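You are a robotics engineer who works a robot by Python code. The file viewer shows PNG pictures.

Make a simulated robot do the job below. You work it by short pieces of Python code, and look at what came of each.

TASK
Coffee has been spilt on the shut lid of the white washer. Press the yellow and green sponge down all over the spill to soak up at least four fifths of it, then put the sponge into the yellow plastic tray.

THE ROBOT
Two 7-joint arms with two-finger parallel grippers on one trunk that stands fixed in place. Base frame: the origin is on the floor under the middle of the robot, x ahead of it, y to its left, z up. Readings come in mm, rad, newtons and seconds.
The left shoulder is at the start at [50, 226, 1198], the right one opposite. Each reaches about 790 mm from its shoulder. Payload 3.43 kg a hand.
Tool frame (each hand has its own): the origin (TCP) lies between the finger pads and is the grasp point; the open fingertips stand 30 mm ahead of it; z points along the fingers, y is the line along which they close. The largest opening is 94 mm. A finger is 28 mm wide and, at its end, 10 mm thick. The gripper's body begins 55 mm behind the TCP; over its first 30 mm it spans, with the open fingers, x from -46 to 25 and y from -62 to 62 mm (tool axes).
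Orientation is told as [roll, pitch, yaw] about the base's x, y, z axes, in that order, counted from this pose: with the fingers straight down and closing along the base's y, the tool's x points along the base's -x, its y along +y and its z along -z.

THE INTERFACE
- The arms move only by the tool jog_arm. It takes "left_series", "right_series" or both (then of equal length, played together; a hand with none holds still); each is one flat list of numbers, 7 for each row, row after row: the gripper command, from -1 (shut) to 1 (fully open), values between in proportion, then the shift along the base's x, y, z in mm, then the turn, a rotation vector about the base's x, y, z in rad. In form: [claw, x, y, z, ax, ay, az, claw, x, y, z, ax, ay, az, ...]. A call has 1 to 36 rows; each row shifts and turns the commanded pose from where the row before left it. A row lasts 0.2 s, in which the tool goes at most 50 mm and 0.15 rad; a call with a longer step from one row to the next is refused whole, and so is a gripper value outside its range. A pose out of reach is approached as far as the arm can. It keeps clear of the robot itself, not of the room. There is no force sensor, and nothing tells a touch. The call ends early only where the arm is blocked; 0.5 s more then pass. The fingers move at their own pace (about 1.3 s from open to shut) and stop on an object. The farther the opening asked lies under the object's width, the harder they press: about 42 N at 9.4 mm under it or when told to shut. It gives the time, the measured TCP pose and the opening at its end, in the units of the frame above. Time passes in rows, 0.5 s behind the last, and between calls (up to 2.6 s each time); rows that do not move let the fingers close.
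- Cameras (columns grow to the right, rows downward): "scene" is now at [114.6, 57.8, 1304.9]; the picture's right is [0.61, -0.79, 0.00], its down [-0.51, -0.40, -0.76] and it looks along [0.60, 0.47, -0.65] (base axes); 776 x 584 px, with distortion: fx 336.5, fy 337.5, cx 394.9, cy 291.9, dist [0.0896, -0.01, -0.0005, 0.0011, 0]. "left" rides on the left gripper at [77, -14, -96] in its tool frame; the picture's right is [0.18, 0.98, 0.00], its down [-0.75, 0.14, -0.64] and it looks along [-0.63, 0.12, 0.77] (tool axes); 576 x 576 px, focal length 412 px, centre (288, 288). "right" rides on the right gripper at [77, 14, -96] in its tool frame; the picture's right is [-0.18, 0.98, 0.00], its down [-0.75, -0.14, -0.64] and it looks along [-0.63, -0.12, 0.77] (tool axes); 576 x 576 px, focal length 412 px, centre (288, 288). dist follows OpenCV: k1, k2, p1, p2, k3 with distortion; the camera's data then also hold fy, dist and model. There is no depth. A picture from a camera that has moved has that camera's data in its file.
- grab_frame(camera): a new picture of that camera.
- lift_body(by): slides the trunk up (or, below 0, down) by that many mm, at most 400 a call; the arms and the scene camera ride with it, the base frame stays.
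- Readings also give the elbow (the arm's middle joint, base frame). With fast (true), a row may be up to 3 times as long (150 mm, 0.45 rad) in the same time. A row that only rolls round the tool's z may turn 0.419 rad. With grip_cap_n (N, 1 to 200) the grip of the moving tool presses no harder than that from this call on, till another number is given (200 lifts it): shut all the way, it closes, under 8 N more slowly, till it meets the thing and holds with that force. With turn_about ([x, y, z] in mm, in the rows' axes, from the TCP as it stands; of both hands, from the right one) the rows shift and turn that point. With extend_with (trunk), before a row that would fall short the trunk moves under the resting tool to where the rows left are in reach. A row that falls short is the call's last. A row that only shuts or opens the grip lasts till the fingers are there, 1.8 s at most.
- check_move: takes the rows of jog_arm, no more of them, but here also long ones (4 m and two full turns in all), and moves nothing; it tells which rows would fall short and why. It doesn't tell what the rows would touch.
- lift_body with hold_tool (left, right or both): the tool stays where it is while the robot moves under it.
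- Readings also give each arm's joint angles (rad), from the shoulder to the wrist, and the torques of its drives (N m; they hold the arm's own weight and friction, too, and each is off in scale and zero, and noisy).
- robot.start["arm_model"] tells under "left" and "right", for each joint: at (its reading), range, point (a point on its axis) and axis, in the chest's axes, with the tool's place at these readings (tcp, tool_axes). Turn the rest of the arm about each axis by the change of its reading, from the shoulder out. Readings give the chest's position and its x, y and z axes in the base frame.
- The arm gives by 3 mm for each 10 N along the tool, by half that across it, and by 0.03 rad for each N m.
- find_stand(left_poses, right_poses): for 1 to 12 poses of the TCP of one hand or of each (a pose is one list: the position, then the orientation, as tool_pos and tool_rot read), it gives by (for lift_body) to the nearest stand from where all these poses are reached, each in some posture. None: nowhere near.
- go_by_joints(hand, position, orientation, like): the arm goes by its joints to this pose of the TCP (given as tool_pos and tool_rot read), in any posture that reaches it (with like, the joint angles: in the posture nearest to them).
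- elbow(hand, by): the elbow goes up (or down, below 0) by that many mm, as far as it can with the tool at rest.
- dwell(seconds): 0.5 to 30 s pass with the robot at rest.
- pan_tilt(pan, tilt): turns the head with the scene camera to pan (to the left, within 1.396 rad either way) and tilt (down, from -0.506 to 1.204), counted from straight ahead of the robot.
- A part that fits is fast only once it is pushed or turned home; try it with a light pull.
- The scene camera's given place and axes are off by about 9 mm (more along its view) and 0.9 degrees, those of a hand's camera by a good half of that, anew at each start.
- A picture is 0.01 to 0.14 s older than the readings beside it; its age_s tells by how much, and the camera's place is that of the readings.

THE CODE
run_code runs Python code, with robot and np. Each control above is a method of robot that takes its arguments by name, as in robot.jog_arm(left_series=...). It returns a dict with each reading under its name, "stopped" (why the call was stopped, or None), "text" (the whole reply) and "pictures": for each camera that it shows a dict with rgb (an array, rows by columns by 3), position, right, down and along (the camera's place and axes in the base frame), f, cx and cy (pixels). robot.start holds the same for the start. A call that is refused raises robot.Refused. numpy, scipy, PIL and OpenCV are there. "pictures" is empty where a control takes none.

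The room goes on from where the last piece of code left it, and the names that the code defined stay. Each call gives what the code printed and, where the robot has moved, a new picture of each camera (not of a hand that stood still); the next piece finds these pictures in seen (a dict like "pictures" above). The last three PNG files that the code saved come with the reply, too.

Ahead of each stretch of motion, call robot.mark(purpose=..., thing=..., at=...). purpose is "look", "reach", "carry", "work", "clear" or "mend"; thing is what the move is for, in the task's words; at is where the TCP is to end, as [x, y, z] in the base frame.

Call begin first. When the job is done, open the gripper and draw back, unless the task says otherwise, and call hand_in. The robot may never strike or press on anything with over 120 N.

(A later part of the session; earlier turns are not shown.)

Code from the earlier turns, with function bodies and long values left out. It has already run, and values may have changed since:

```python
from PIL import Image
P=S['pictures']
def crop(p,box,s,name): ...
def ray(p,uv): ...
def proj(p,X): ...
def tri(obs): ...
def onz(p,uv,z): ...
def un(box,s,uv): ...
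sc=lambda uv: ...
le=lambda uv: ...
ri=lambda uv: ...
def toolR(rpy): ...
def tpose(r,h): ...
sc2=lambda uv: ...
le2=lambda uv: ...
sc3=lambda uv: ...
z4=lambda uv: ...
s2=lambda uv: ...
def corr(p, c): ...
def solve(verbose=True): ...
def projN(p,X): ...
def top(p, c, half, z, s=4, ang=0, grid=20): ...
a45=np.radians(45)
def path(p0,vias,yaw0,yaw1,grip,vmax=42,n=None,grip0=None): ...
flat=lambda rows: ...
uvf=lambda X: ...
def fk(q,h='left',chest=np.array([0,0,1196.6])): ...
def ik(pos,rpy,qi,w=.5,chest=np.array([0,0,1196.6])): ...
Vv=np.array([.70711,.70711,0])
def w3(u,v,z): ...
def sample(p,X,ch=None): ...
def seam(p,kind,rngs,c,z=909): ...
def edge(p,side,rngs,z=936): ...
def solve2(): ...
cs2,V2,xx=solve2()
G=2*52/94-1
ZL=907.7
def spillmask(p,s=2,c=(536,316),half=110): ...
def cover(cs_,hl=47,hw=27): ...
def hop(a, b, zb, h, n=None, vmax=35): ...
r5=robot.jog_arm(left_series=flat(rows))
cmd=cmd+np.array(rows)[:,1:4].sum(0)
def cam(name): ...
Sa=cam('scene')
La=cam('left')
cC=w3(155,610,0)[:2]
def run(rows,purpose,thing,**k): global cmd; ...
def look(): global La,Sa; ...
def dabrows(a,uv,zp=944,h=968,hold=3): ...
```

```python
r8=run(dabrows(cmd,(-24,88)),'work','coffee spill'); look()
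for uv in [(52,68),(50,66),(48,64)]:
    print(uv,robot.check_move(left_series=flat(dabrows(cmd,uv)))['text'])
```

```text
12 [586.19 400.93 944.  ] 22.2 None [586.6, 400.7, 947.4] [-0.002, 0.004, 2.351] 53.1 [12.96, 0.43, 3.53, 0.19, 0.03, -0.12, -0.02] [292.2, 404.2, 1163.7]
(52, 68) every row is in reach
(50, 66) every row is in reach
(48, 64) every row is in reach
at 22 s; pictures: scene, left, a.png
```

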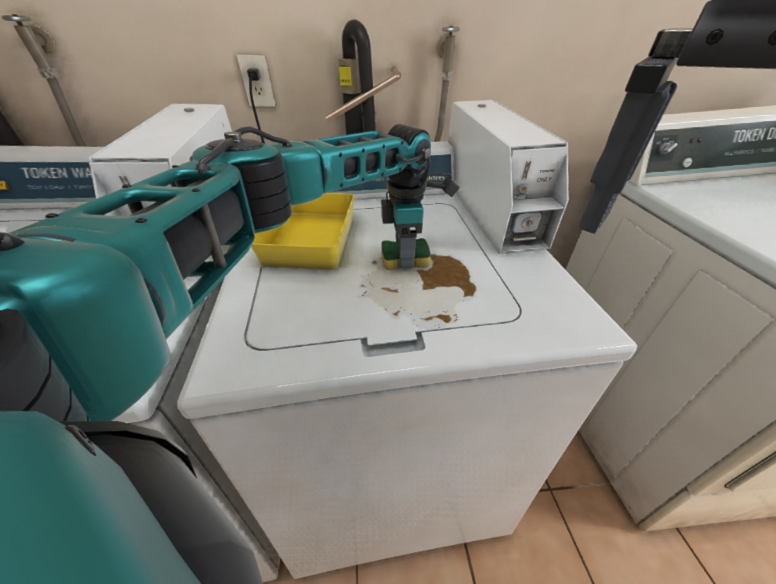

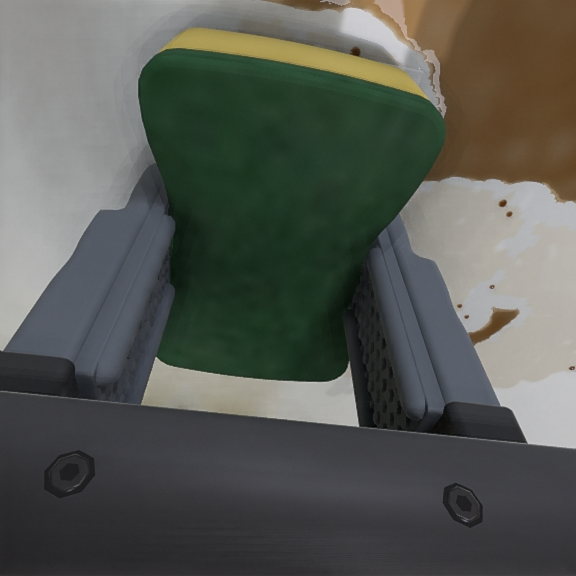

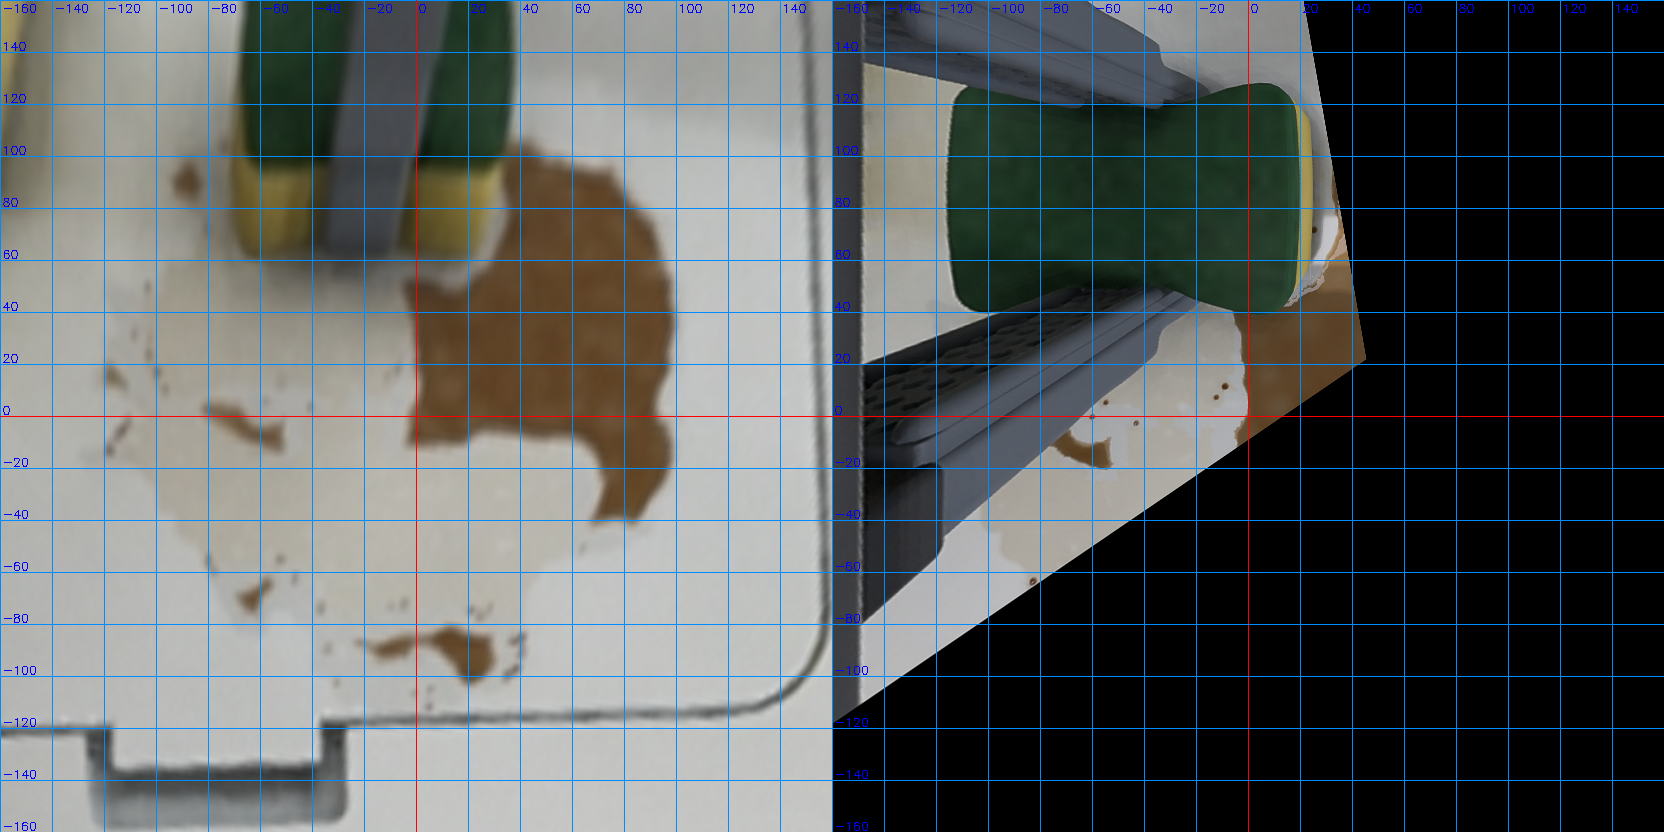

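```python
def onv(p,uv,v):
    o,d=ray(p,uv); X=o+d*(v-o@Vv)/(d@Vv); return np.r_[uvf(X),X[2]]
t=np.array(r5['left_tool_pos']); tu=uvf(t)
for dv in (-5,14,30): print('camera corner rel. TCP',onv(V2['S0'],(502.4,220.6),tu[1]+dv)-np.r_[tu,t[2]])
b=uvf(onz(V2['S0'],(500,252),ZL)); print('box FL',b,'box BL',uvf(onz(V2['S0'],(454,192),ZL)))
for uv in [(511,148),(507,215)]:
    print([onv(V2['S0'],uv,b[1]+d) for d in (-30,0,20)])
crop(P['scene'],(430,80,600,270),5,'a.png')
```

```text
camera corner rel. TCP [ 92.97  -5.01 119.92]
camera corner rel. TCP [102.52  13.99 109.12]
camera corner rel. TCP [110.56  29.99 100.03]
box FL [343.   704.27] box BL [ 323.68 1019.08]
[array([ 300.49,  674.26, 1132.96]), array([ 314.72,  704.26, 1123.01]), array([ 324.2 ,  724.26, 1116.38])]
[array([ 322.75,  674.26, 1012.04]), array([338.17, 704.26, 995.6 ]), array([348.45, 724.26, 984.64])]
at 22 s; pictures: a.png
```

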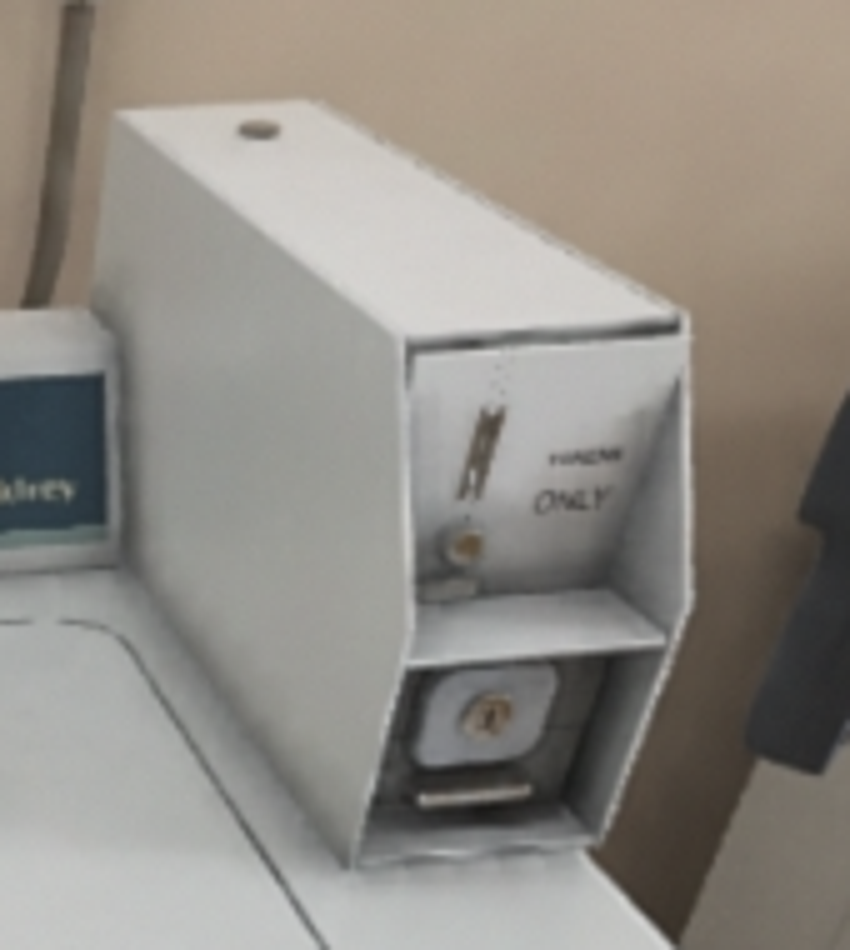

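```python
r9=run(dabrows(cmd,(52,68),hold=4),'work','coffee spill'); look()
```

```text
15 [625.79 333.05 944.  ] 25.3 None [626.1, 333.8, 947.9] [-0.002, 0.004, 2.351] 53.1 [14.12, 0.18, 2.41, 0.37, 0.1, -0.08, -0.01] [333.7, 333.2, 1163.6]
at 25 s; pictures: scene, left, a.png
```

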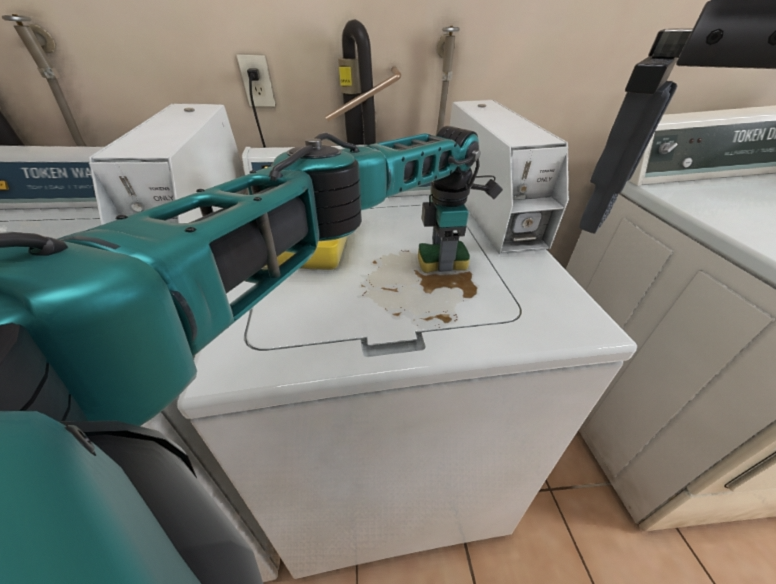

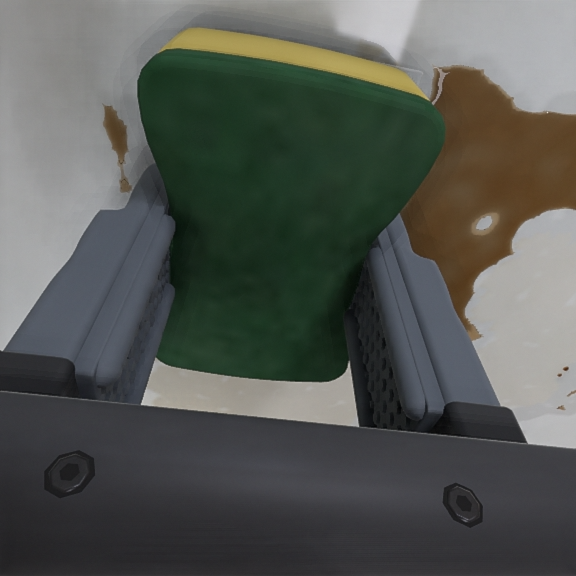

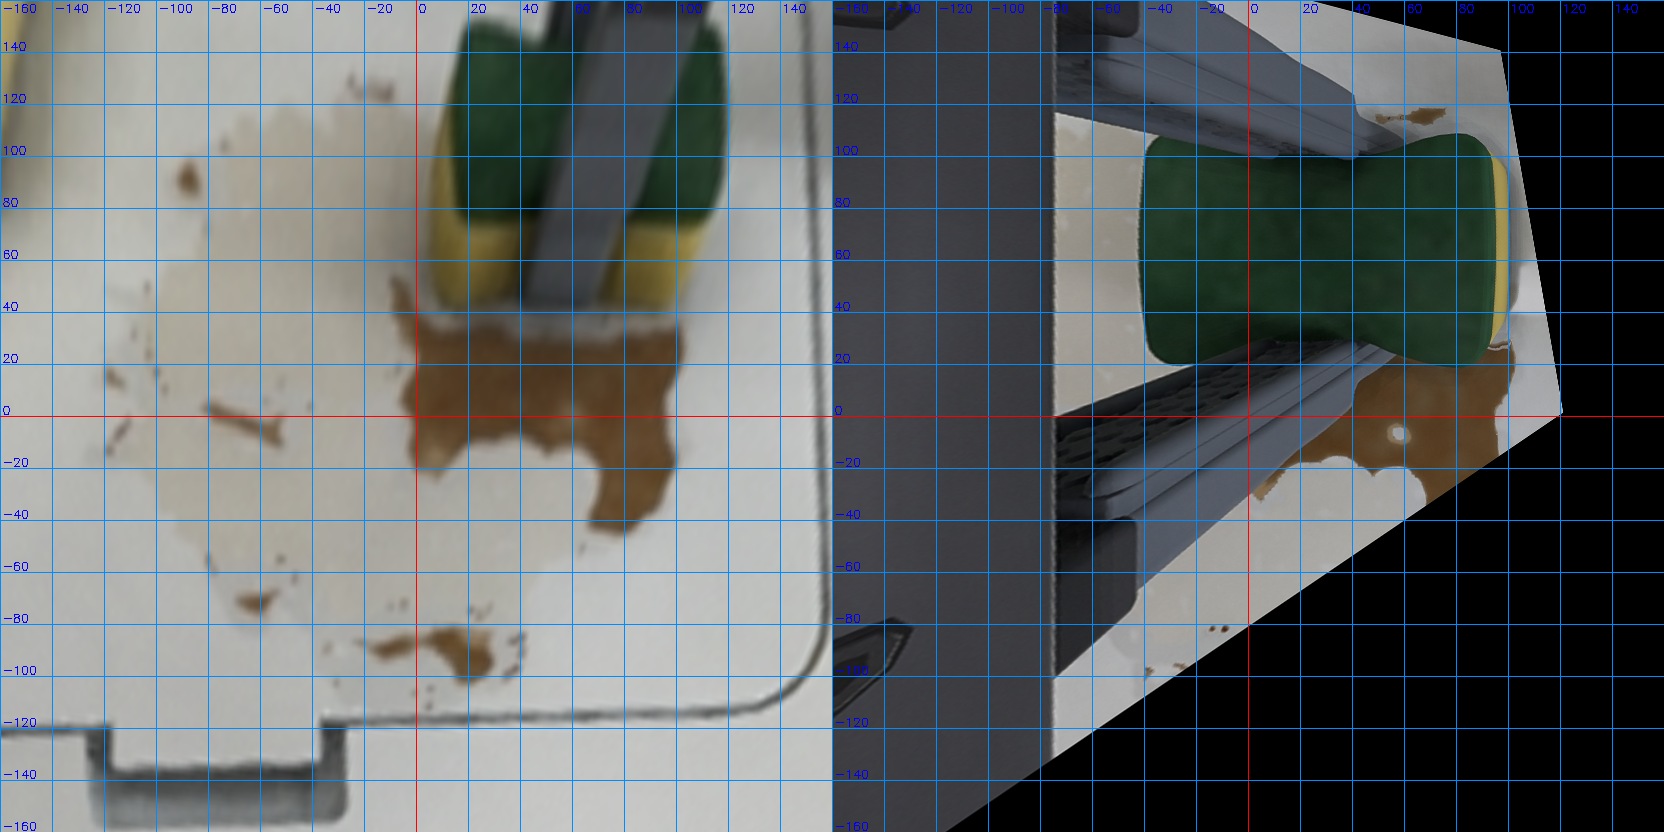

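```python
r10=run(dabrows(cmd,(50,-2),hold=4),'work','coffee spill'); look()
```

```text
13 [574.88 284.97 944.  ] 28.2 None [574.0, 285.0, 946.8] [-0.001, 0.0, 2.347] 53.1 [13.26, 0.75, 4.23, 0.72, 0.02, -0.19, 0.04] [301.8, 393.3, 1160.2]
at 28 s; pictures: scene, left, a.png
```

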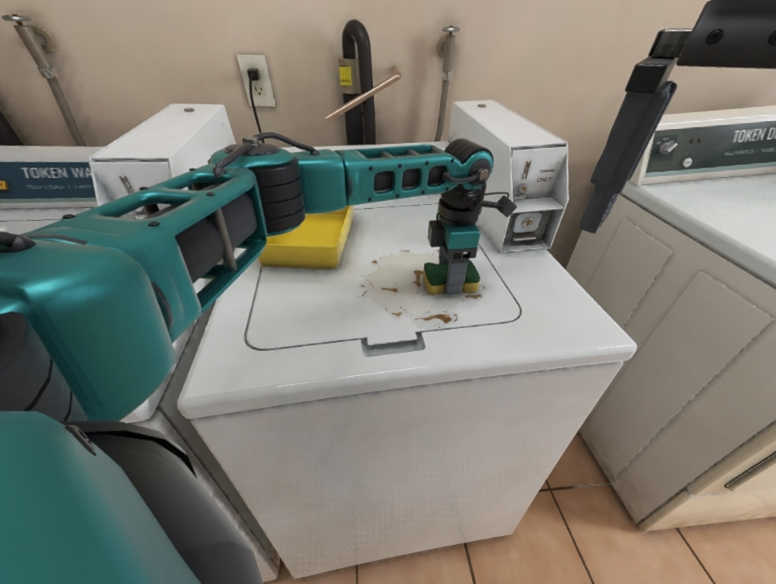

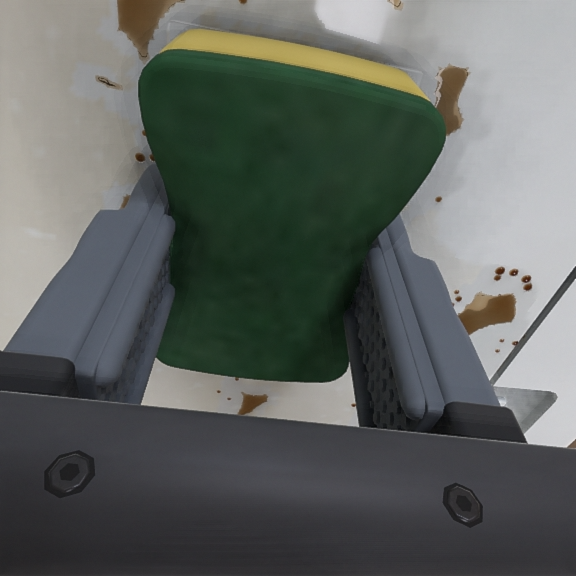

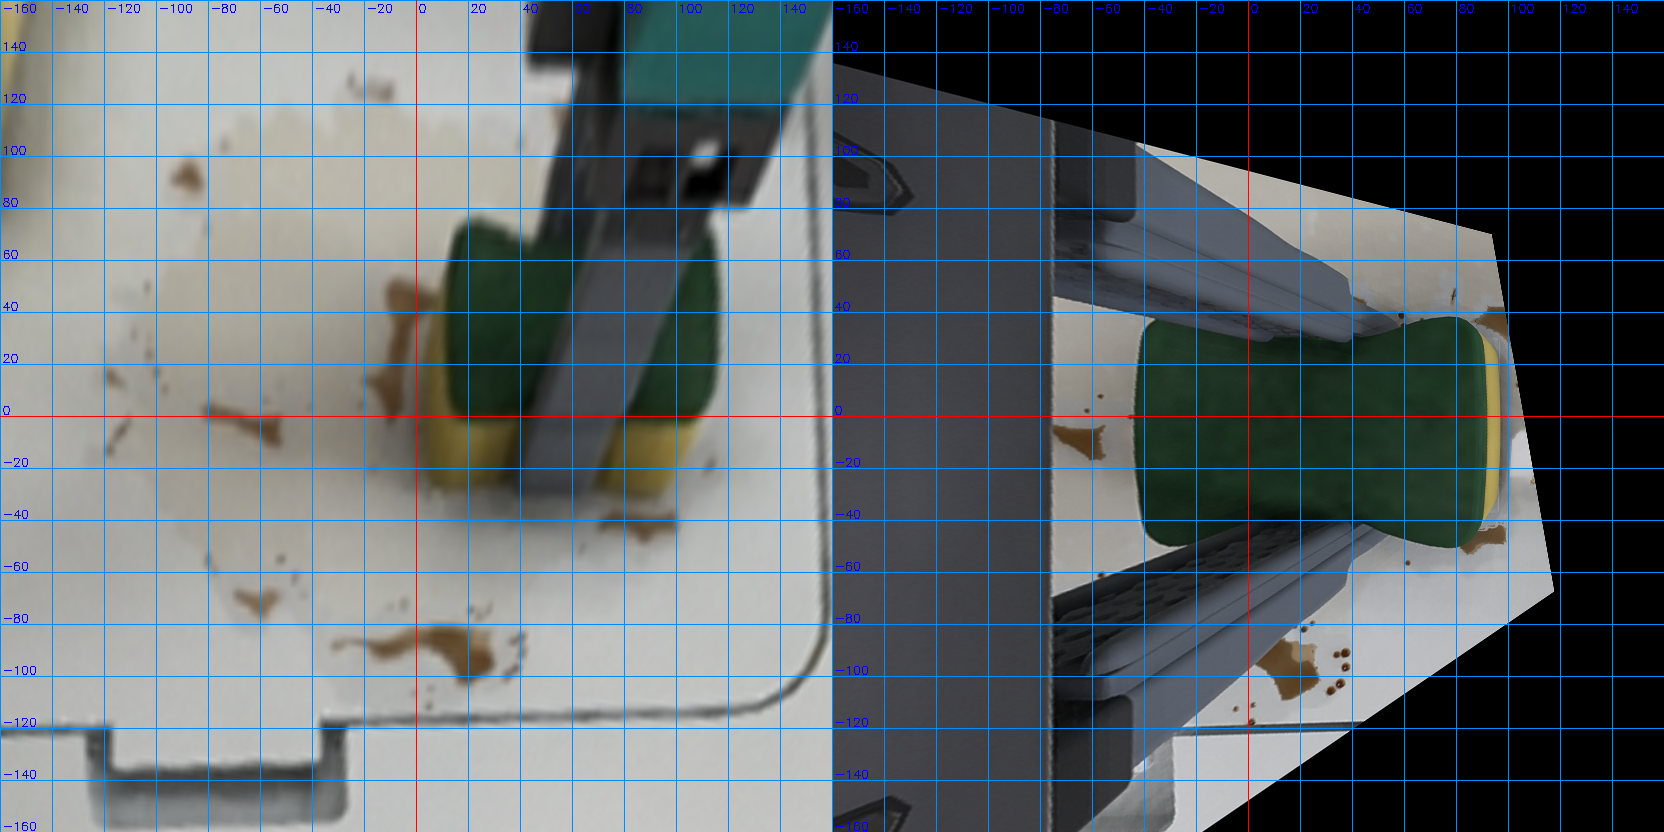

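```python
r11=run(dabrows(cmd,(-6,-83),hold=3),'work','coffee spill'); look()
```

```text
15 [478.01 267.29 944.  ] 31.7 None [478.1, 266.9, 946.5] [-0.001, 0.002, 2.348] 53.2 [10.25, 0.71, 4.75, 0.14, -0.16, -0.17, -0.01] [250.2, 452.8, 1164.7]
at 32 s; pictures: scene, left, a.png
```

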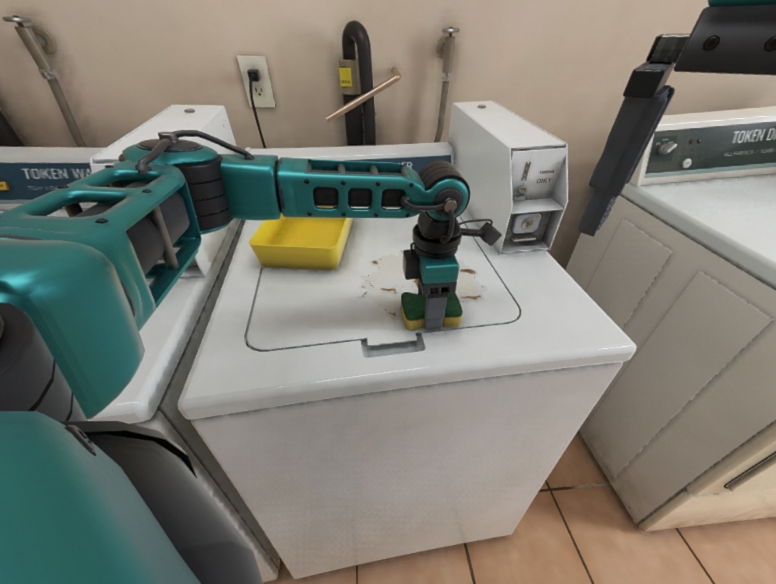

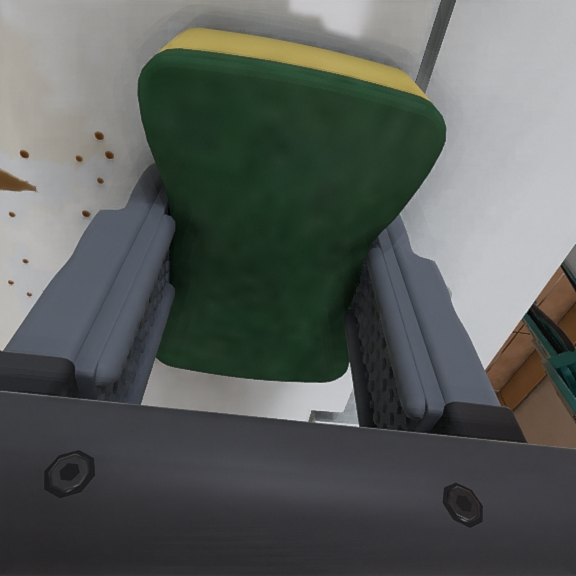

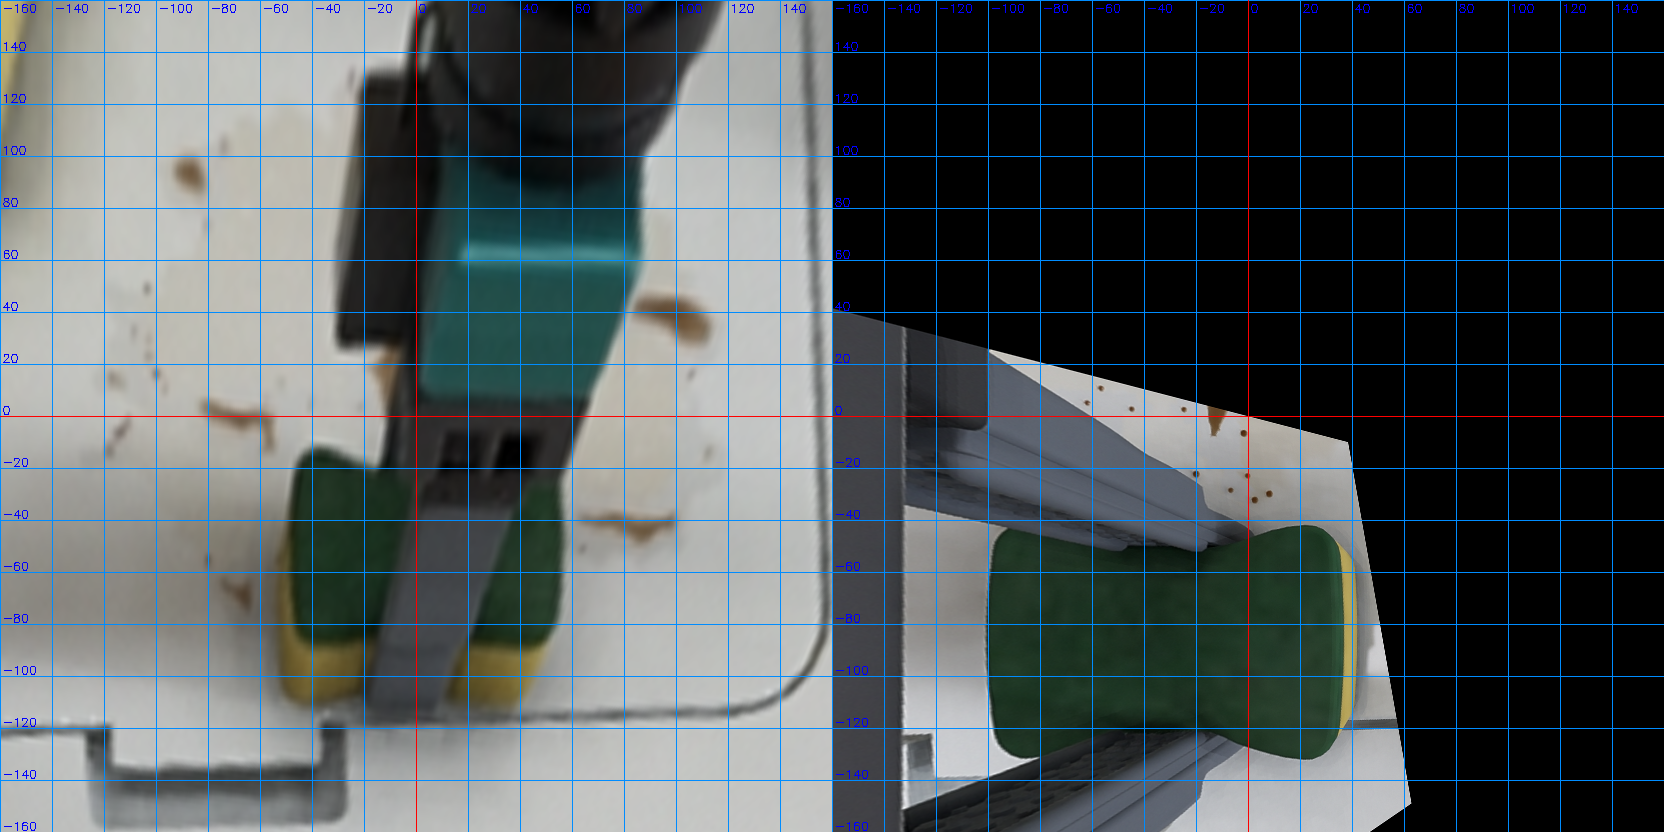

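```python
r12=run(dabrows(cmd,(-32,22),hold=3),'work','coffee spill'); look()
```

```text
16 [533.87 359.92 944.  ] 35.0 None [533.7, 360.4, 947.4] [-0.001, 0.002, 2.348] 53.1 [11.18, 0.85, 4.55, 0.23, -0.01, -0.1, -0.01] [253.4, 451.6, 1161.7]
at 35 s; pictures: scene, left, a.png
```

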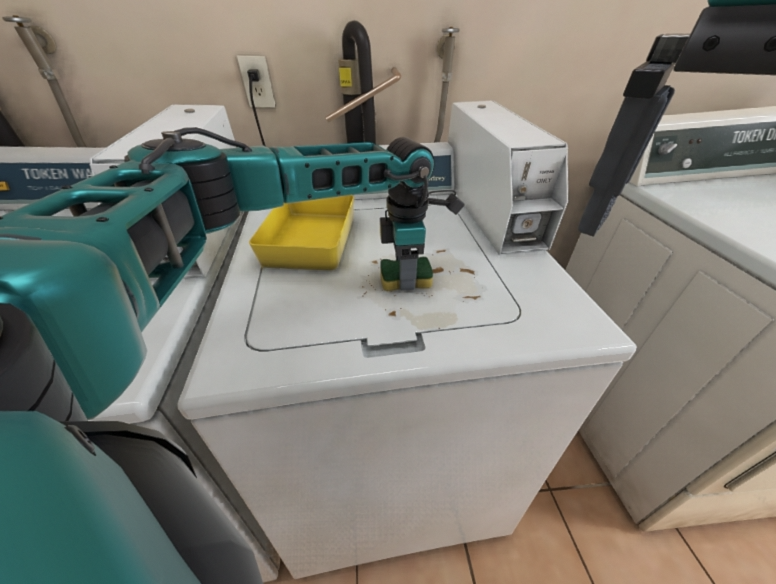

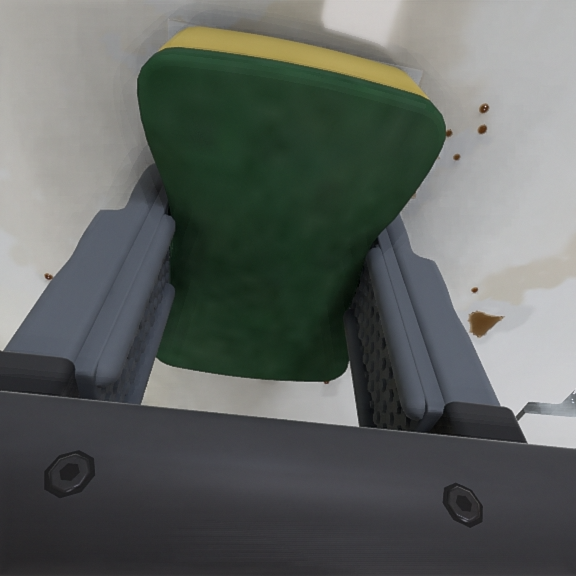

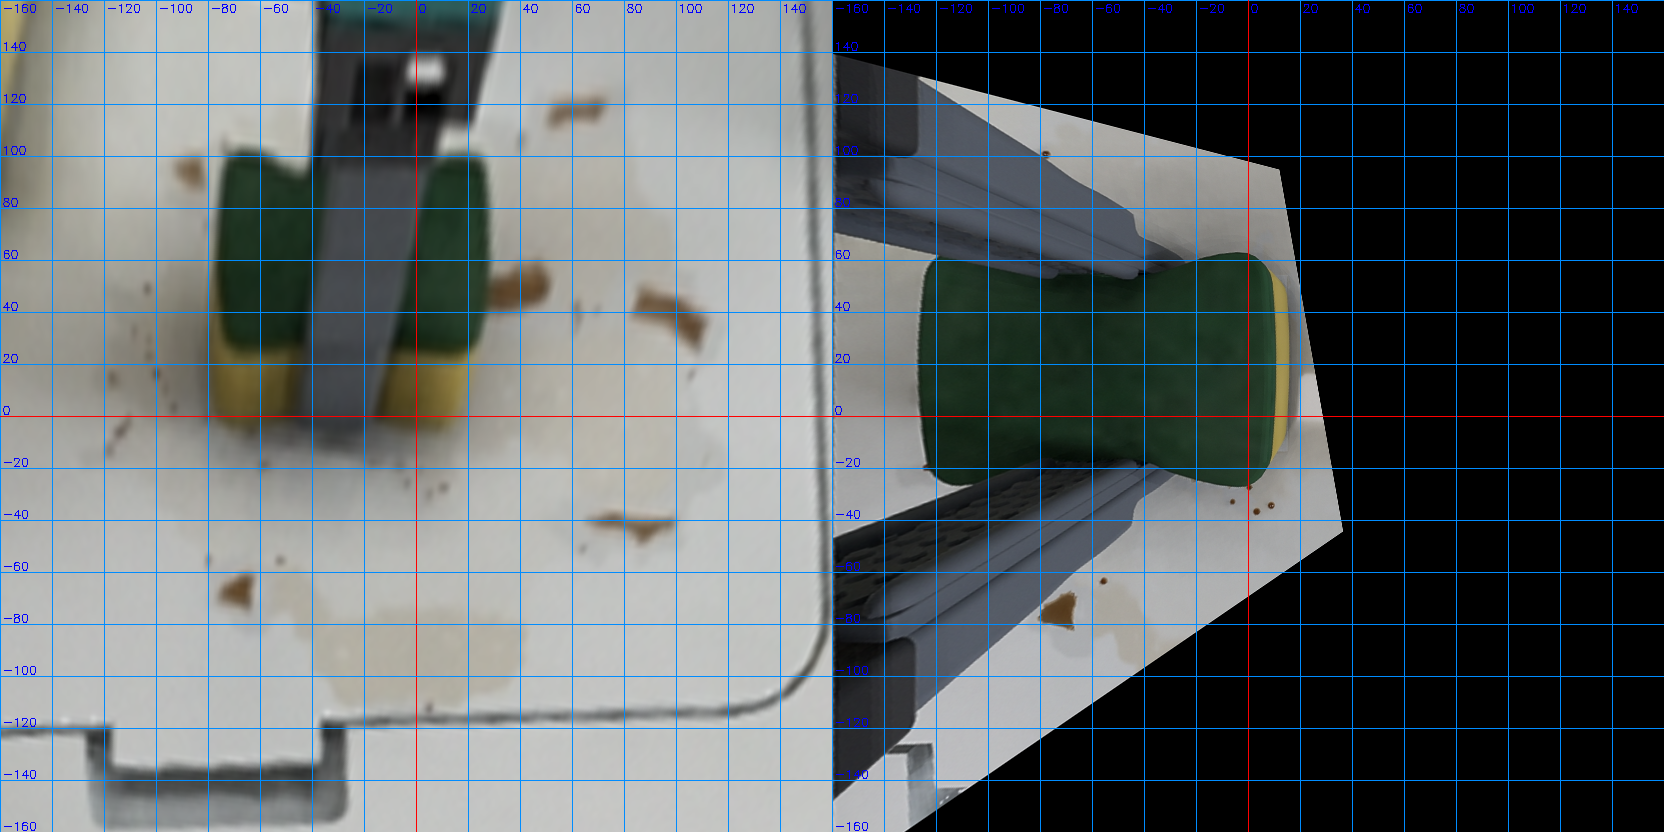

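```python
im,_,X=top(Sa,cC,140,ZL,2,a45,0); f=im.astype(float)
brown=(f[...,0]-f[...,2]>22)&(f[...,2]<135)&(f[...,1]<f[...,0]-8)
uu,vv=uvf(X.transpose(2,0,1)); hand=(uu-155>-82)&(uu-155<28)&(vv-610>-12)
print('left over mm2',(brown&~hand).sum()/4,'of a film of about',np.pi*103*100)
Sx=V2['S0']; zr=969.4
C=[onz(Sx,sc2(uv),zr) for uv in [(92,368),(535,388),(622,121),(275,108)]]
tc=np.mean(C,0); ax=(C[2]-C[1]+C[3]-C[0])[:2]; ax/=np.linalg.norm(ax); print(C,tc,np.degrees(np.arctan2(ax[1],ax[0])))
pt=tc[:2]-28*ax; dyaw=np.arctan2(ax[1],ax[0])-a45; print(pt,dyaw)
rows=hop(cmd,pt,1022,1040,vmax=40)
d=np.linalg.norm(np.array(rows)[:,1:3],axis=1)
for r_,w in zip(rows,d/d.sum()): r_[6]=w*dyaw
print(cmd+np.cumsum(np.array(rows)[:,1:4],0))
print(robot.check_move(left_series=flat(rows+[[G,0,0,-24,0,0,0]]*3))['text'])
```

```text
left over mm2 1254.75 of a film of about 32358.404331974867
[array([377.4 , 617.42, 969.4 ]), array([471.52, 477.4 , 969.4 ]), array([665.96, 613.15, 969.4 ]), array([570.43, 752.44, 969.4 ])] [521.33 615.1  969.4 ] 34.946619750555456
[498.38 599.06] -0.17546458630777617
[[ 533.87  359.92  957.74]
 [ 533.48  362.52  988.57]
 [ 531.11  378.52 1020.96]
 [ 527.05  405.87 1039.36]
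 [ 521.87  440.79 1040.  ]
 [ 516.12  479.49 1040.  ]
 [ 510.38  518.19 1040.  ]
 [ 505.2   553.11 1039.25]
 [ 501.14  580.46 1035.12]
 [ 498.76  596.46 1029.35]
 [ 498.38  599.06 1024.22]
 [ 498.38  599.06 1022.  ]]
every row is in reach
at 35 s; pictures: scene
```

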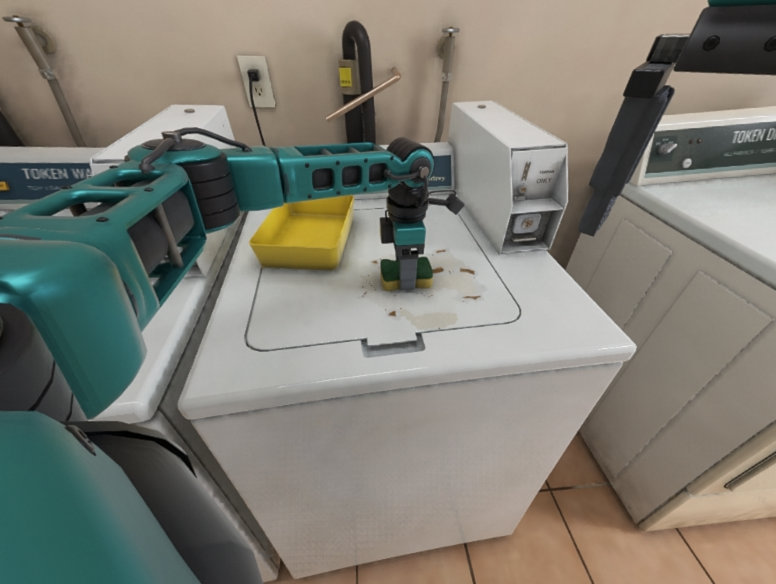

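```python
r13=run(rows,'carry','yellow and green sponge'); look()
Image.fromarray(top(La,pt,140,969.4,3,a45+dyaw,20)[1]).save('b.png')
```

```text
12 [ 498.38  599.06 1022.  ] 37.7 None [497.1, 599.1, 1022.9] [0.004, 0.003, 2.175] 52.7 [12.25, 0.94, 3.61, 0.85, 0.02, -0.01, 0.03] [234.5, 467.3, 1196.8]
at 38 s; pictures: scene, left, a.png, b.png
```

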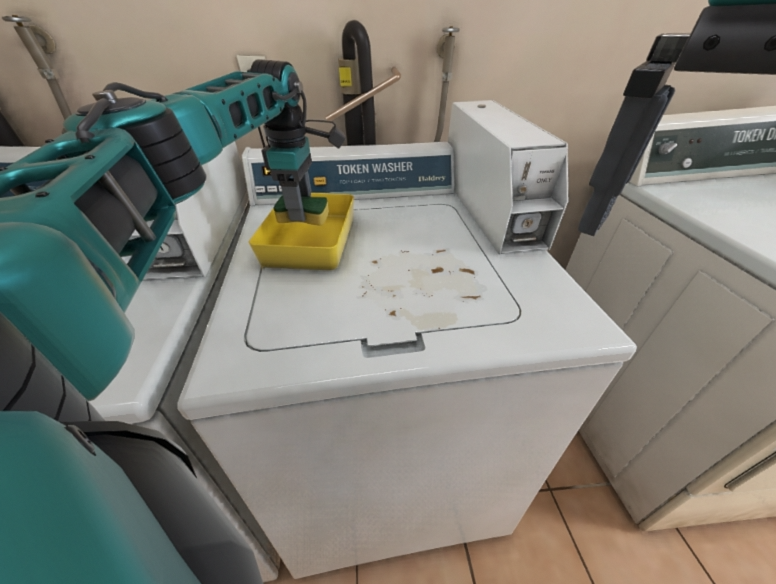

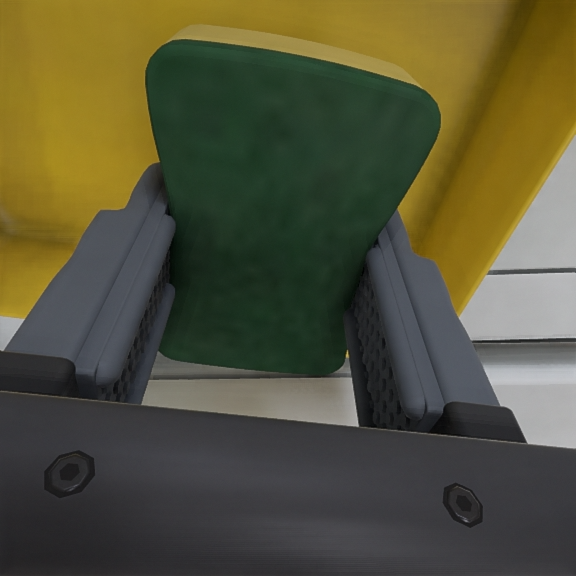

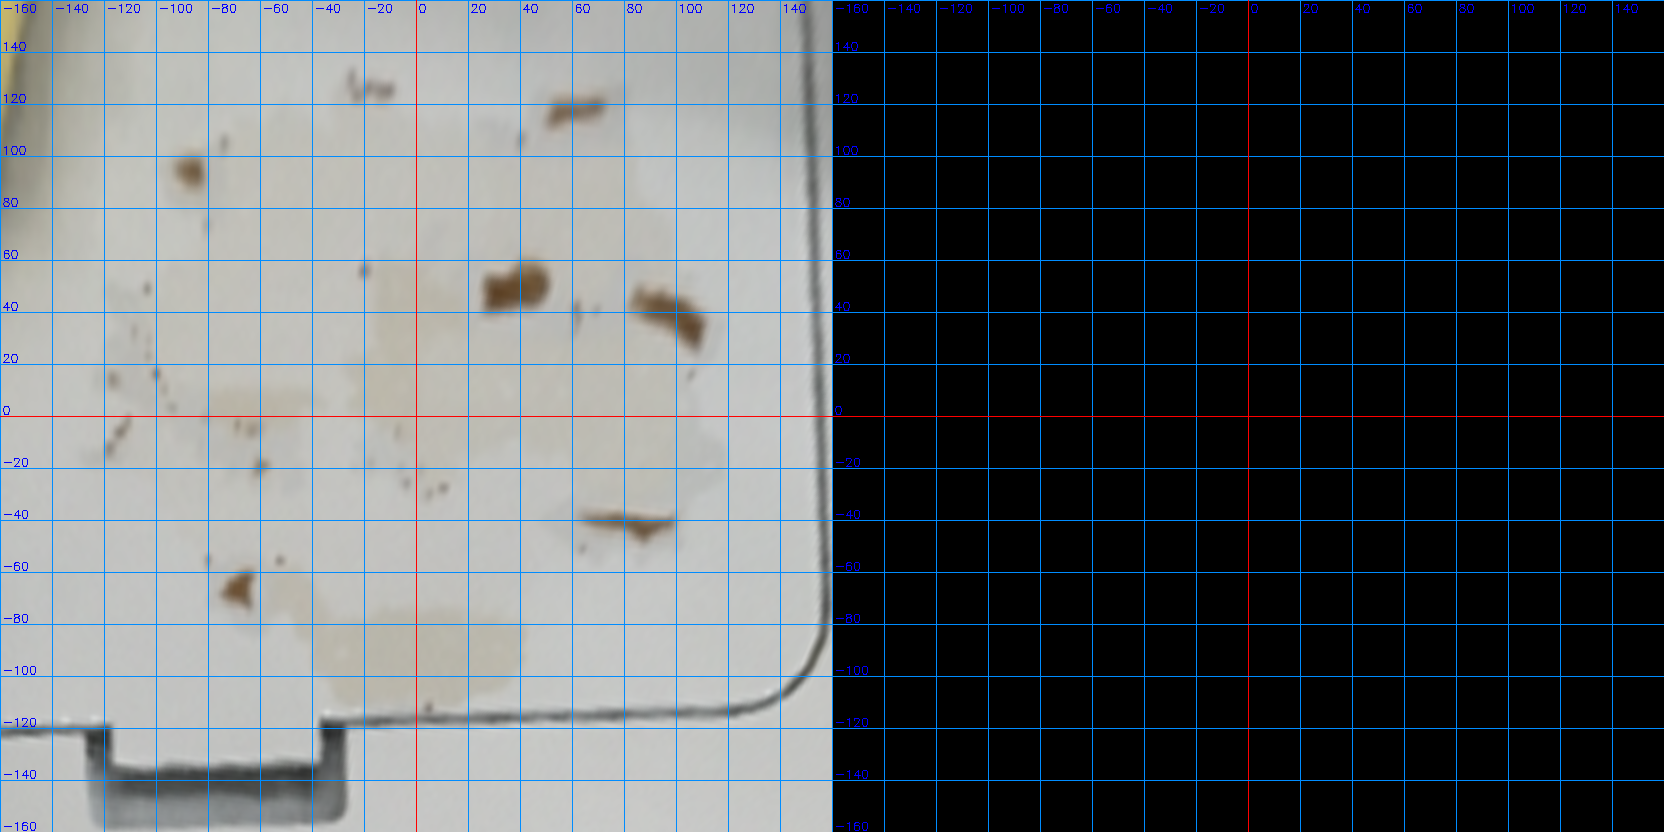

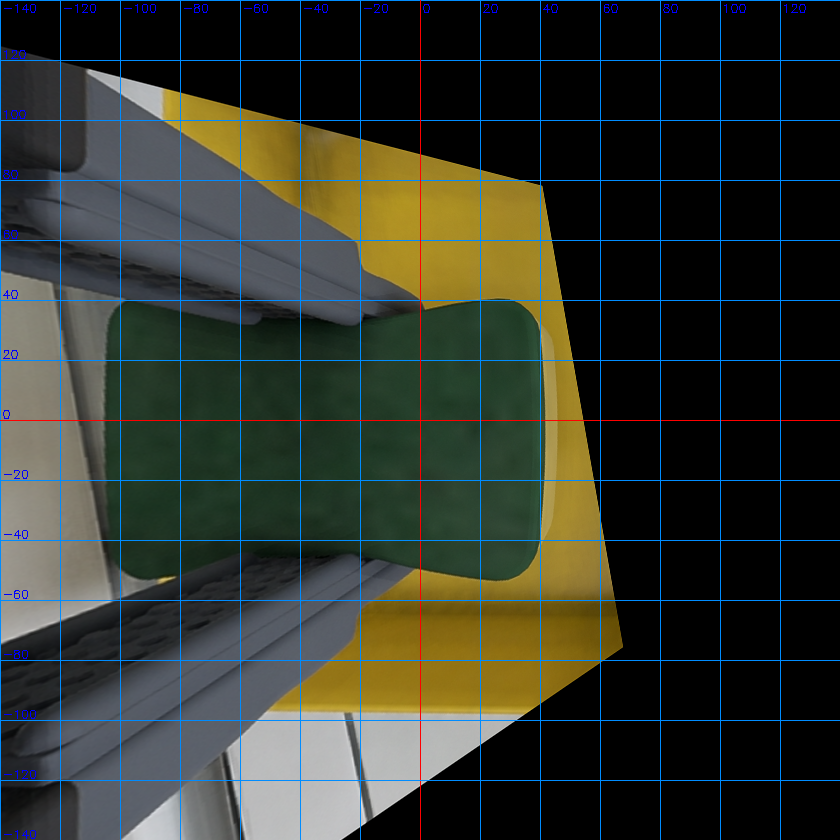

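```python
rows=[[G,0,0,-d,0,0,0] for d in (10,20,20,12,6,3)]
r14=run(rows,'carry','yellow and green sponge')
crop(cam('scene'),(230,120,390,290),6,'a.png')
```

```text
6 [498.38 599.06 951.  ] 39.2 None [498.6, 599.3, 952.7] [0.002, 0.002, 2.175] 52.9 [11.36, 1.28, 2.96, 0.23, 0.21, -0.05, 0.02] [242.2, 461.2, 1168.4]
at 39 s; pictures: scene, left, a.png
```

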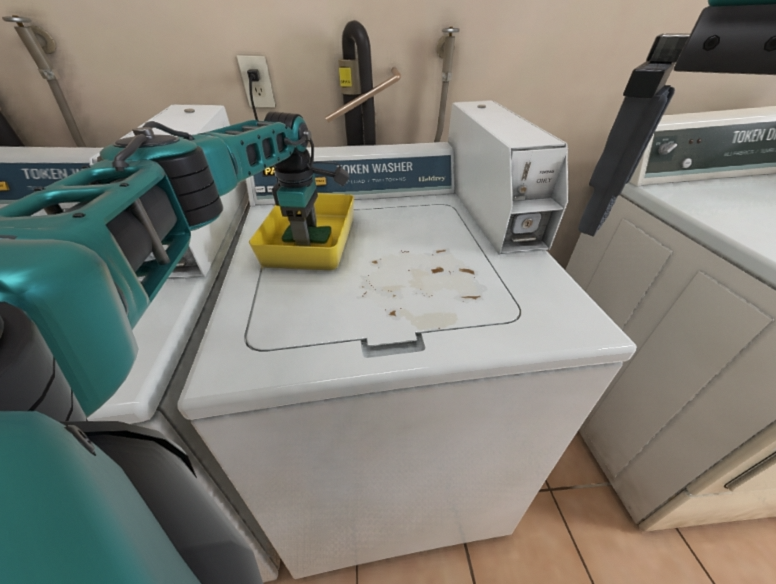

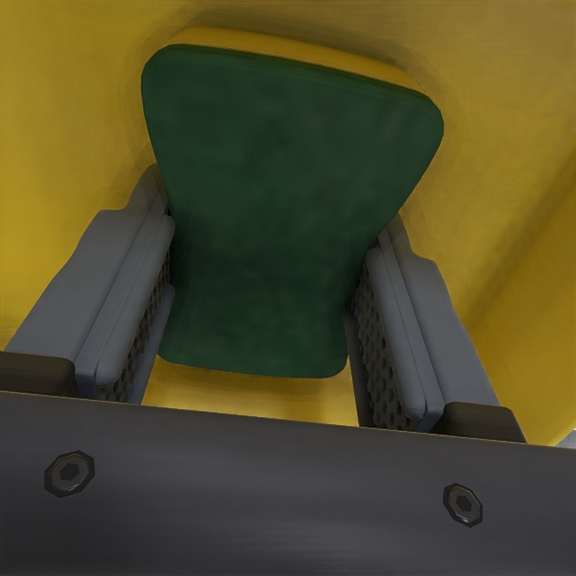

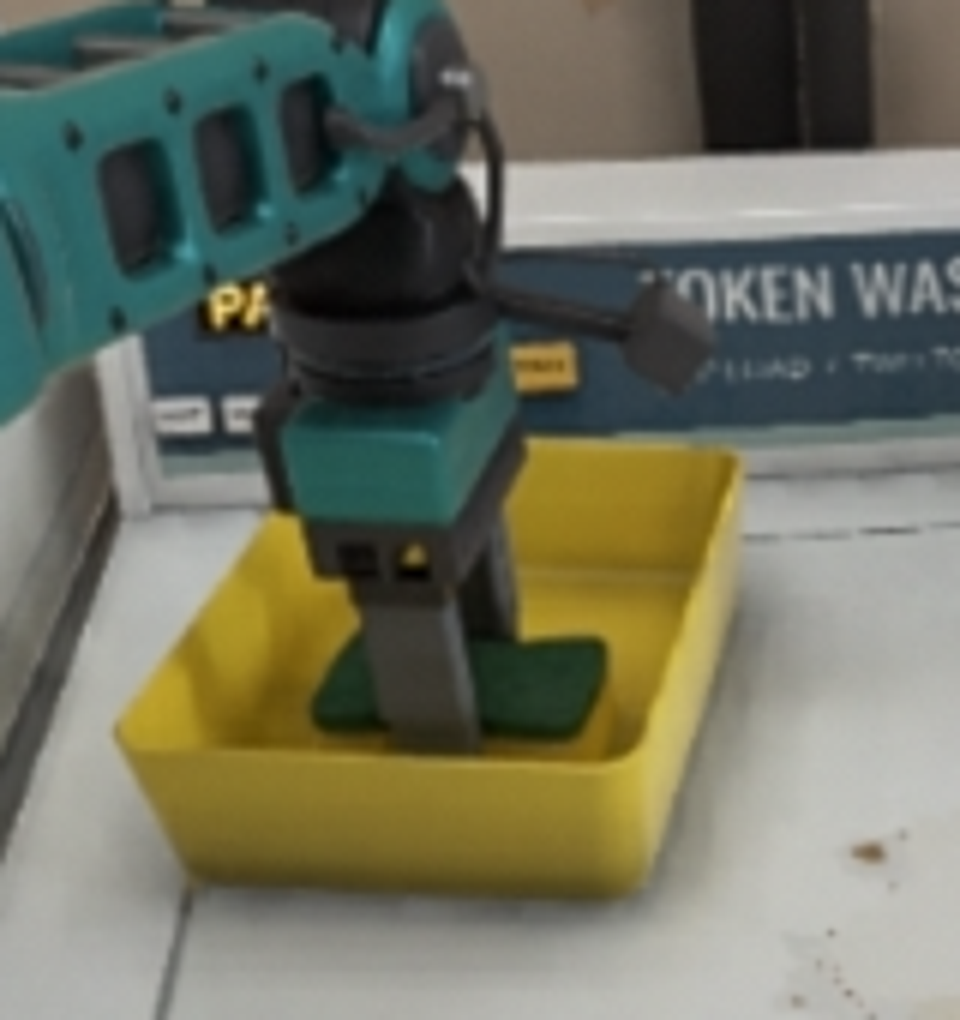

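```python
rows=[[0.85,0,0,0,0,0,0]]+path(cmd,[cmd+[-3,-2,70],cmd+[-55,-45,150]],0,0,1,vmax=35,grip0=.85)
r15=run(rows,'clear','yellow and green sponge')
Sa=cam('scene'); crop(Sa,(230,150,530,370),4,'a.png')
im,_,X=top(Sa,cC,140,ZL,2,a45,0); f=im.astype(float)
uu,vv=uvf(X.transpose(2,0,1))
brown=(f[...,0]-f[...,2]>18)&(f[...,2]<150)&(f[...,1]<f[...,0]-6)&(uu-155>-130)
print('left over mm2',brown.sum()/4)
```

```text
8 [ 443.38  554.06 1101.  ] 41.9 None [443.0, 554.4, 1101.5] [0.001, 0.0, 2.176] 94.2 [10.0, -1.21, 5.71, 0.45, 0.03, 0.12, -0.05] [162.4, 510.4, 1216.1]
left over mm2 1581.5
at 42 s; pictures: scene, left, a.png
```

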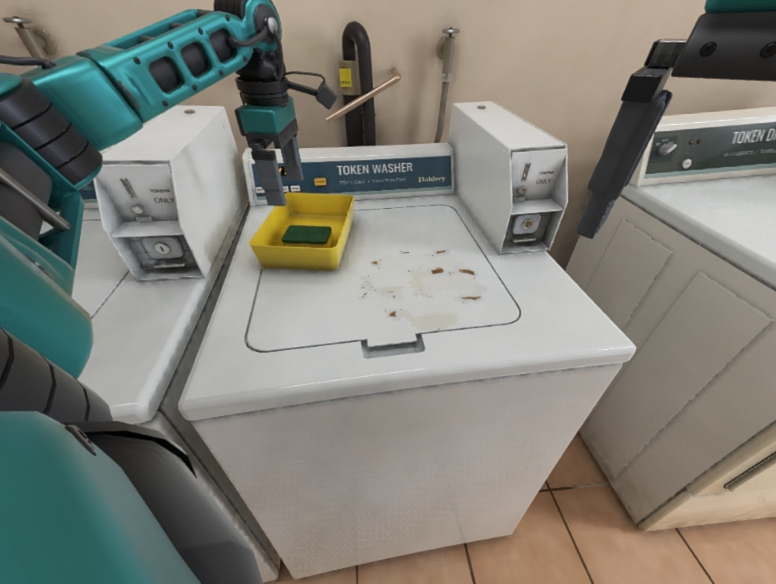

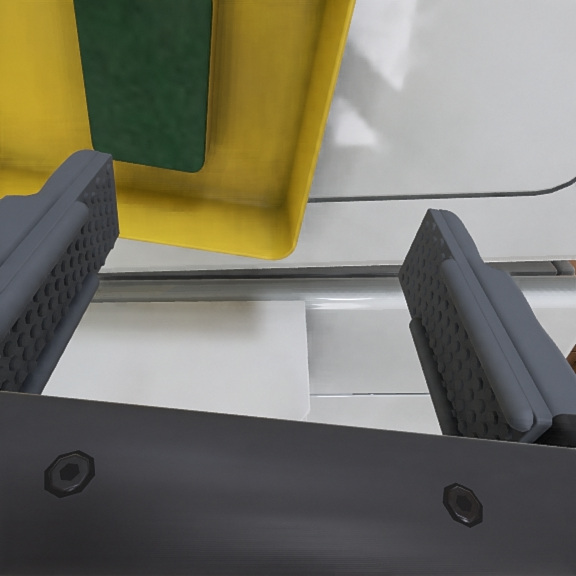

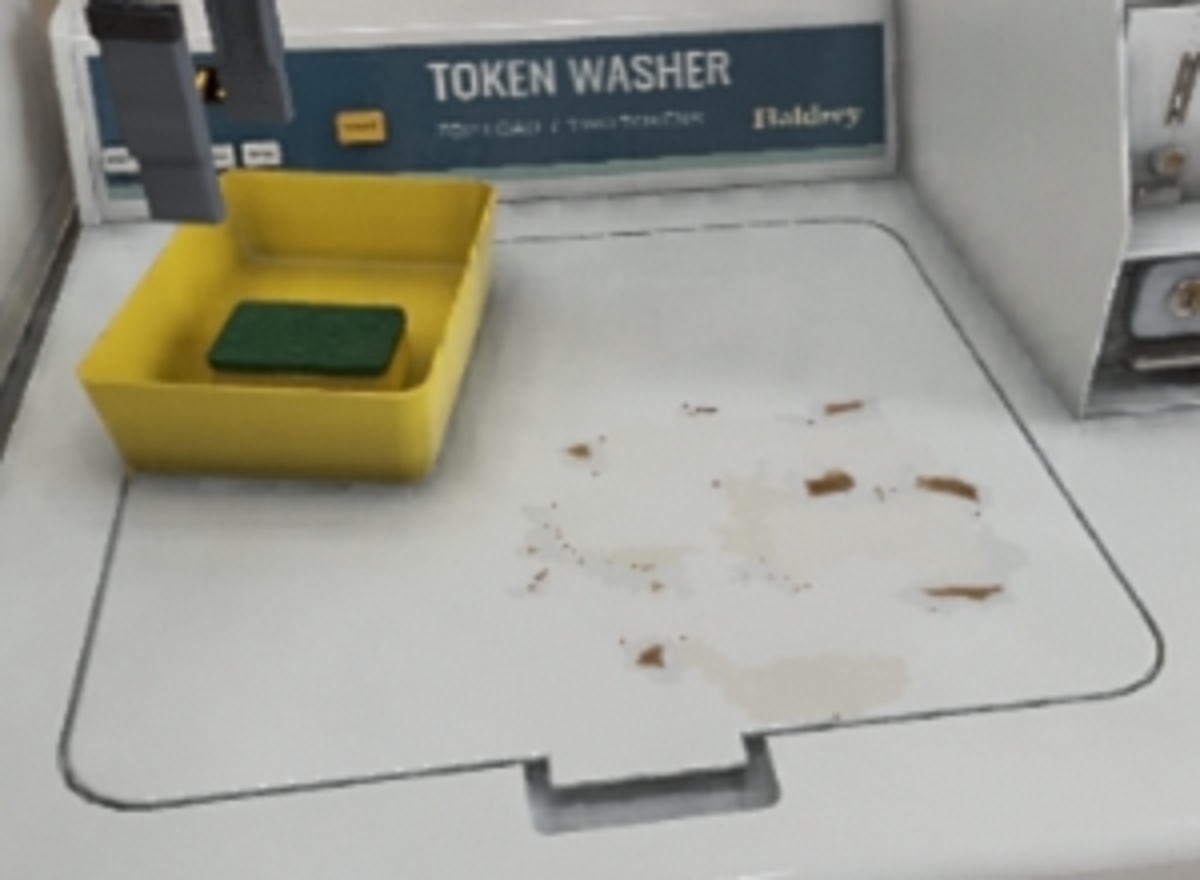

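Request:
hand_in()

```text
Handed in.
```

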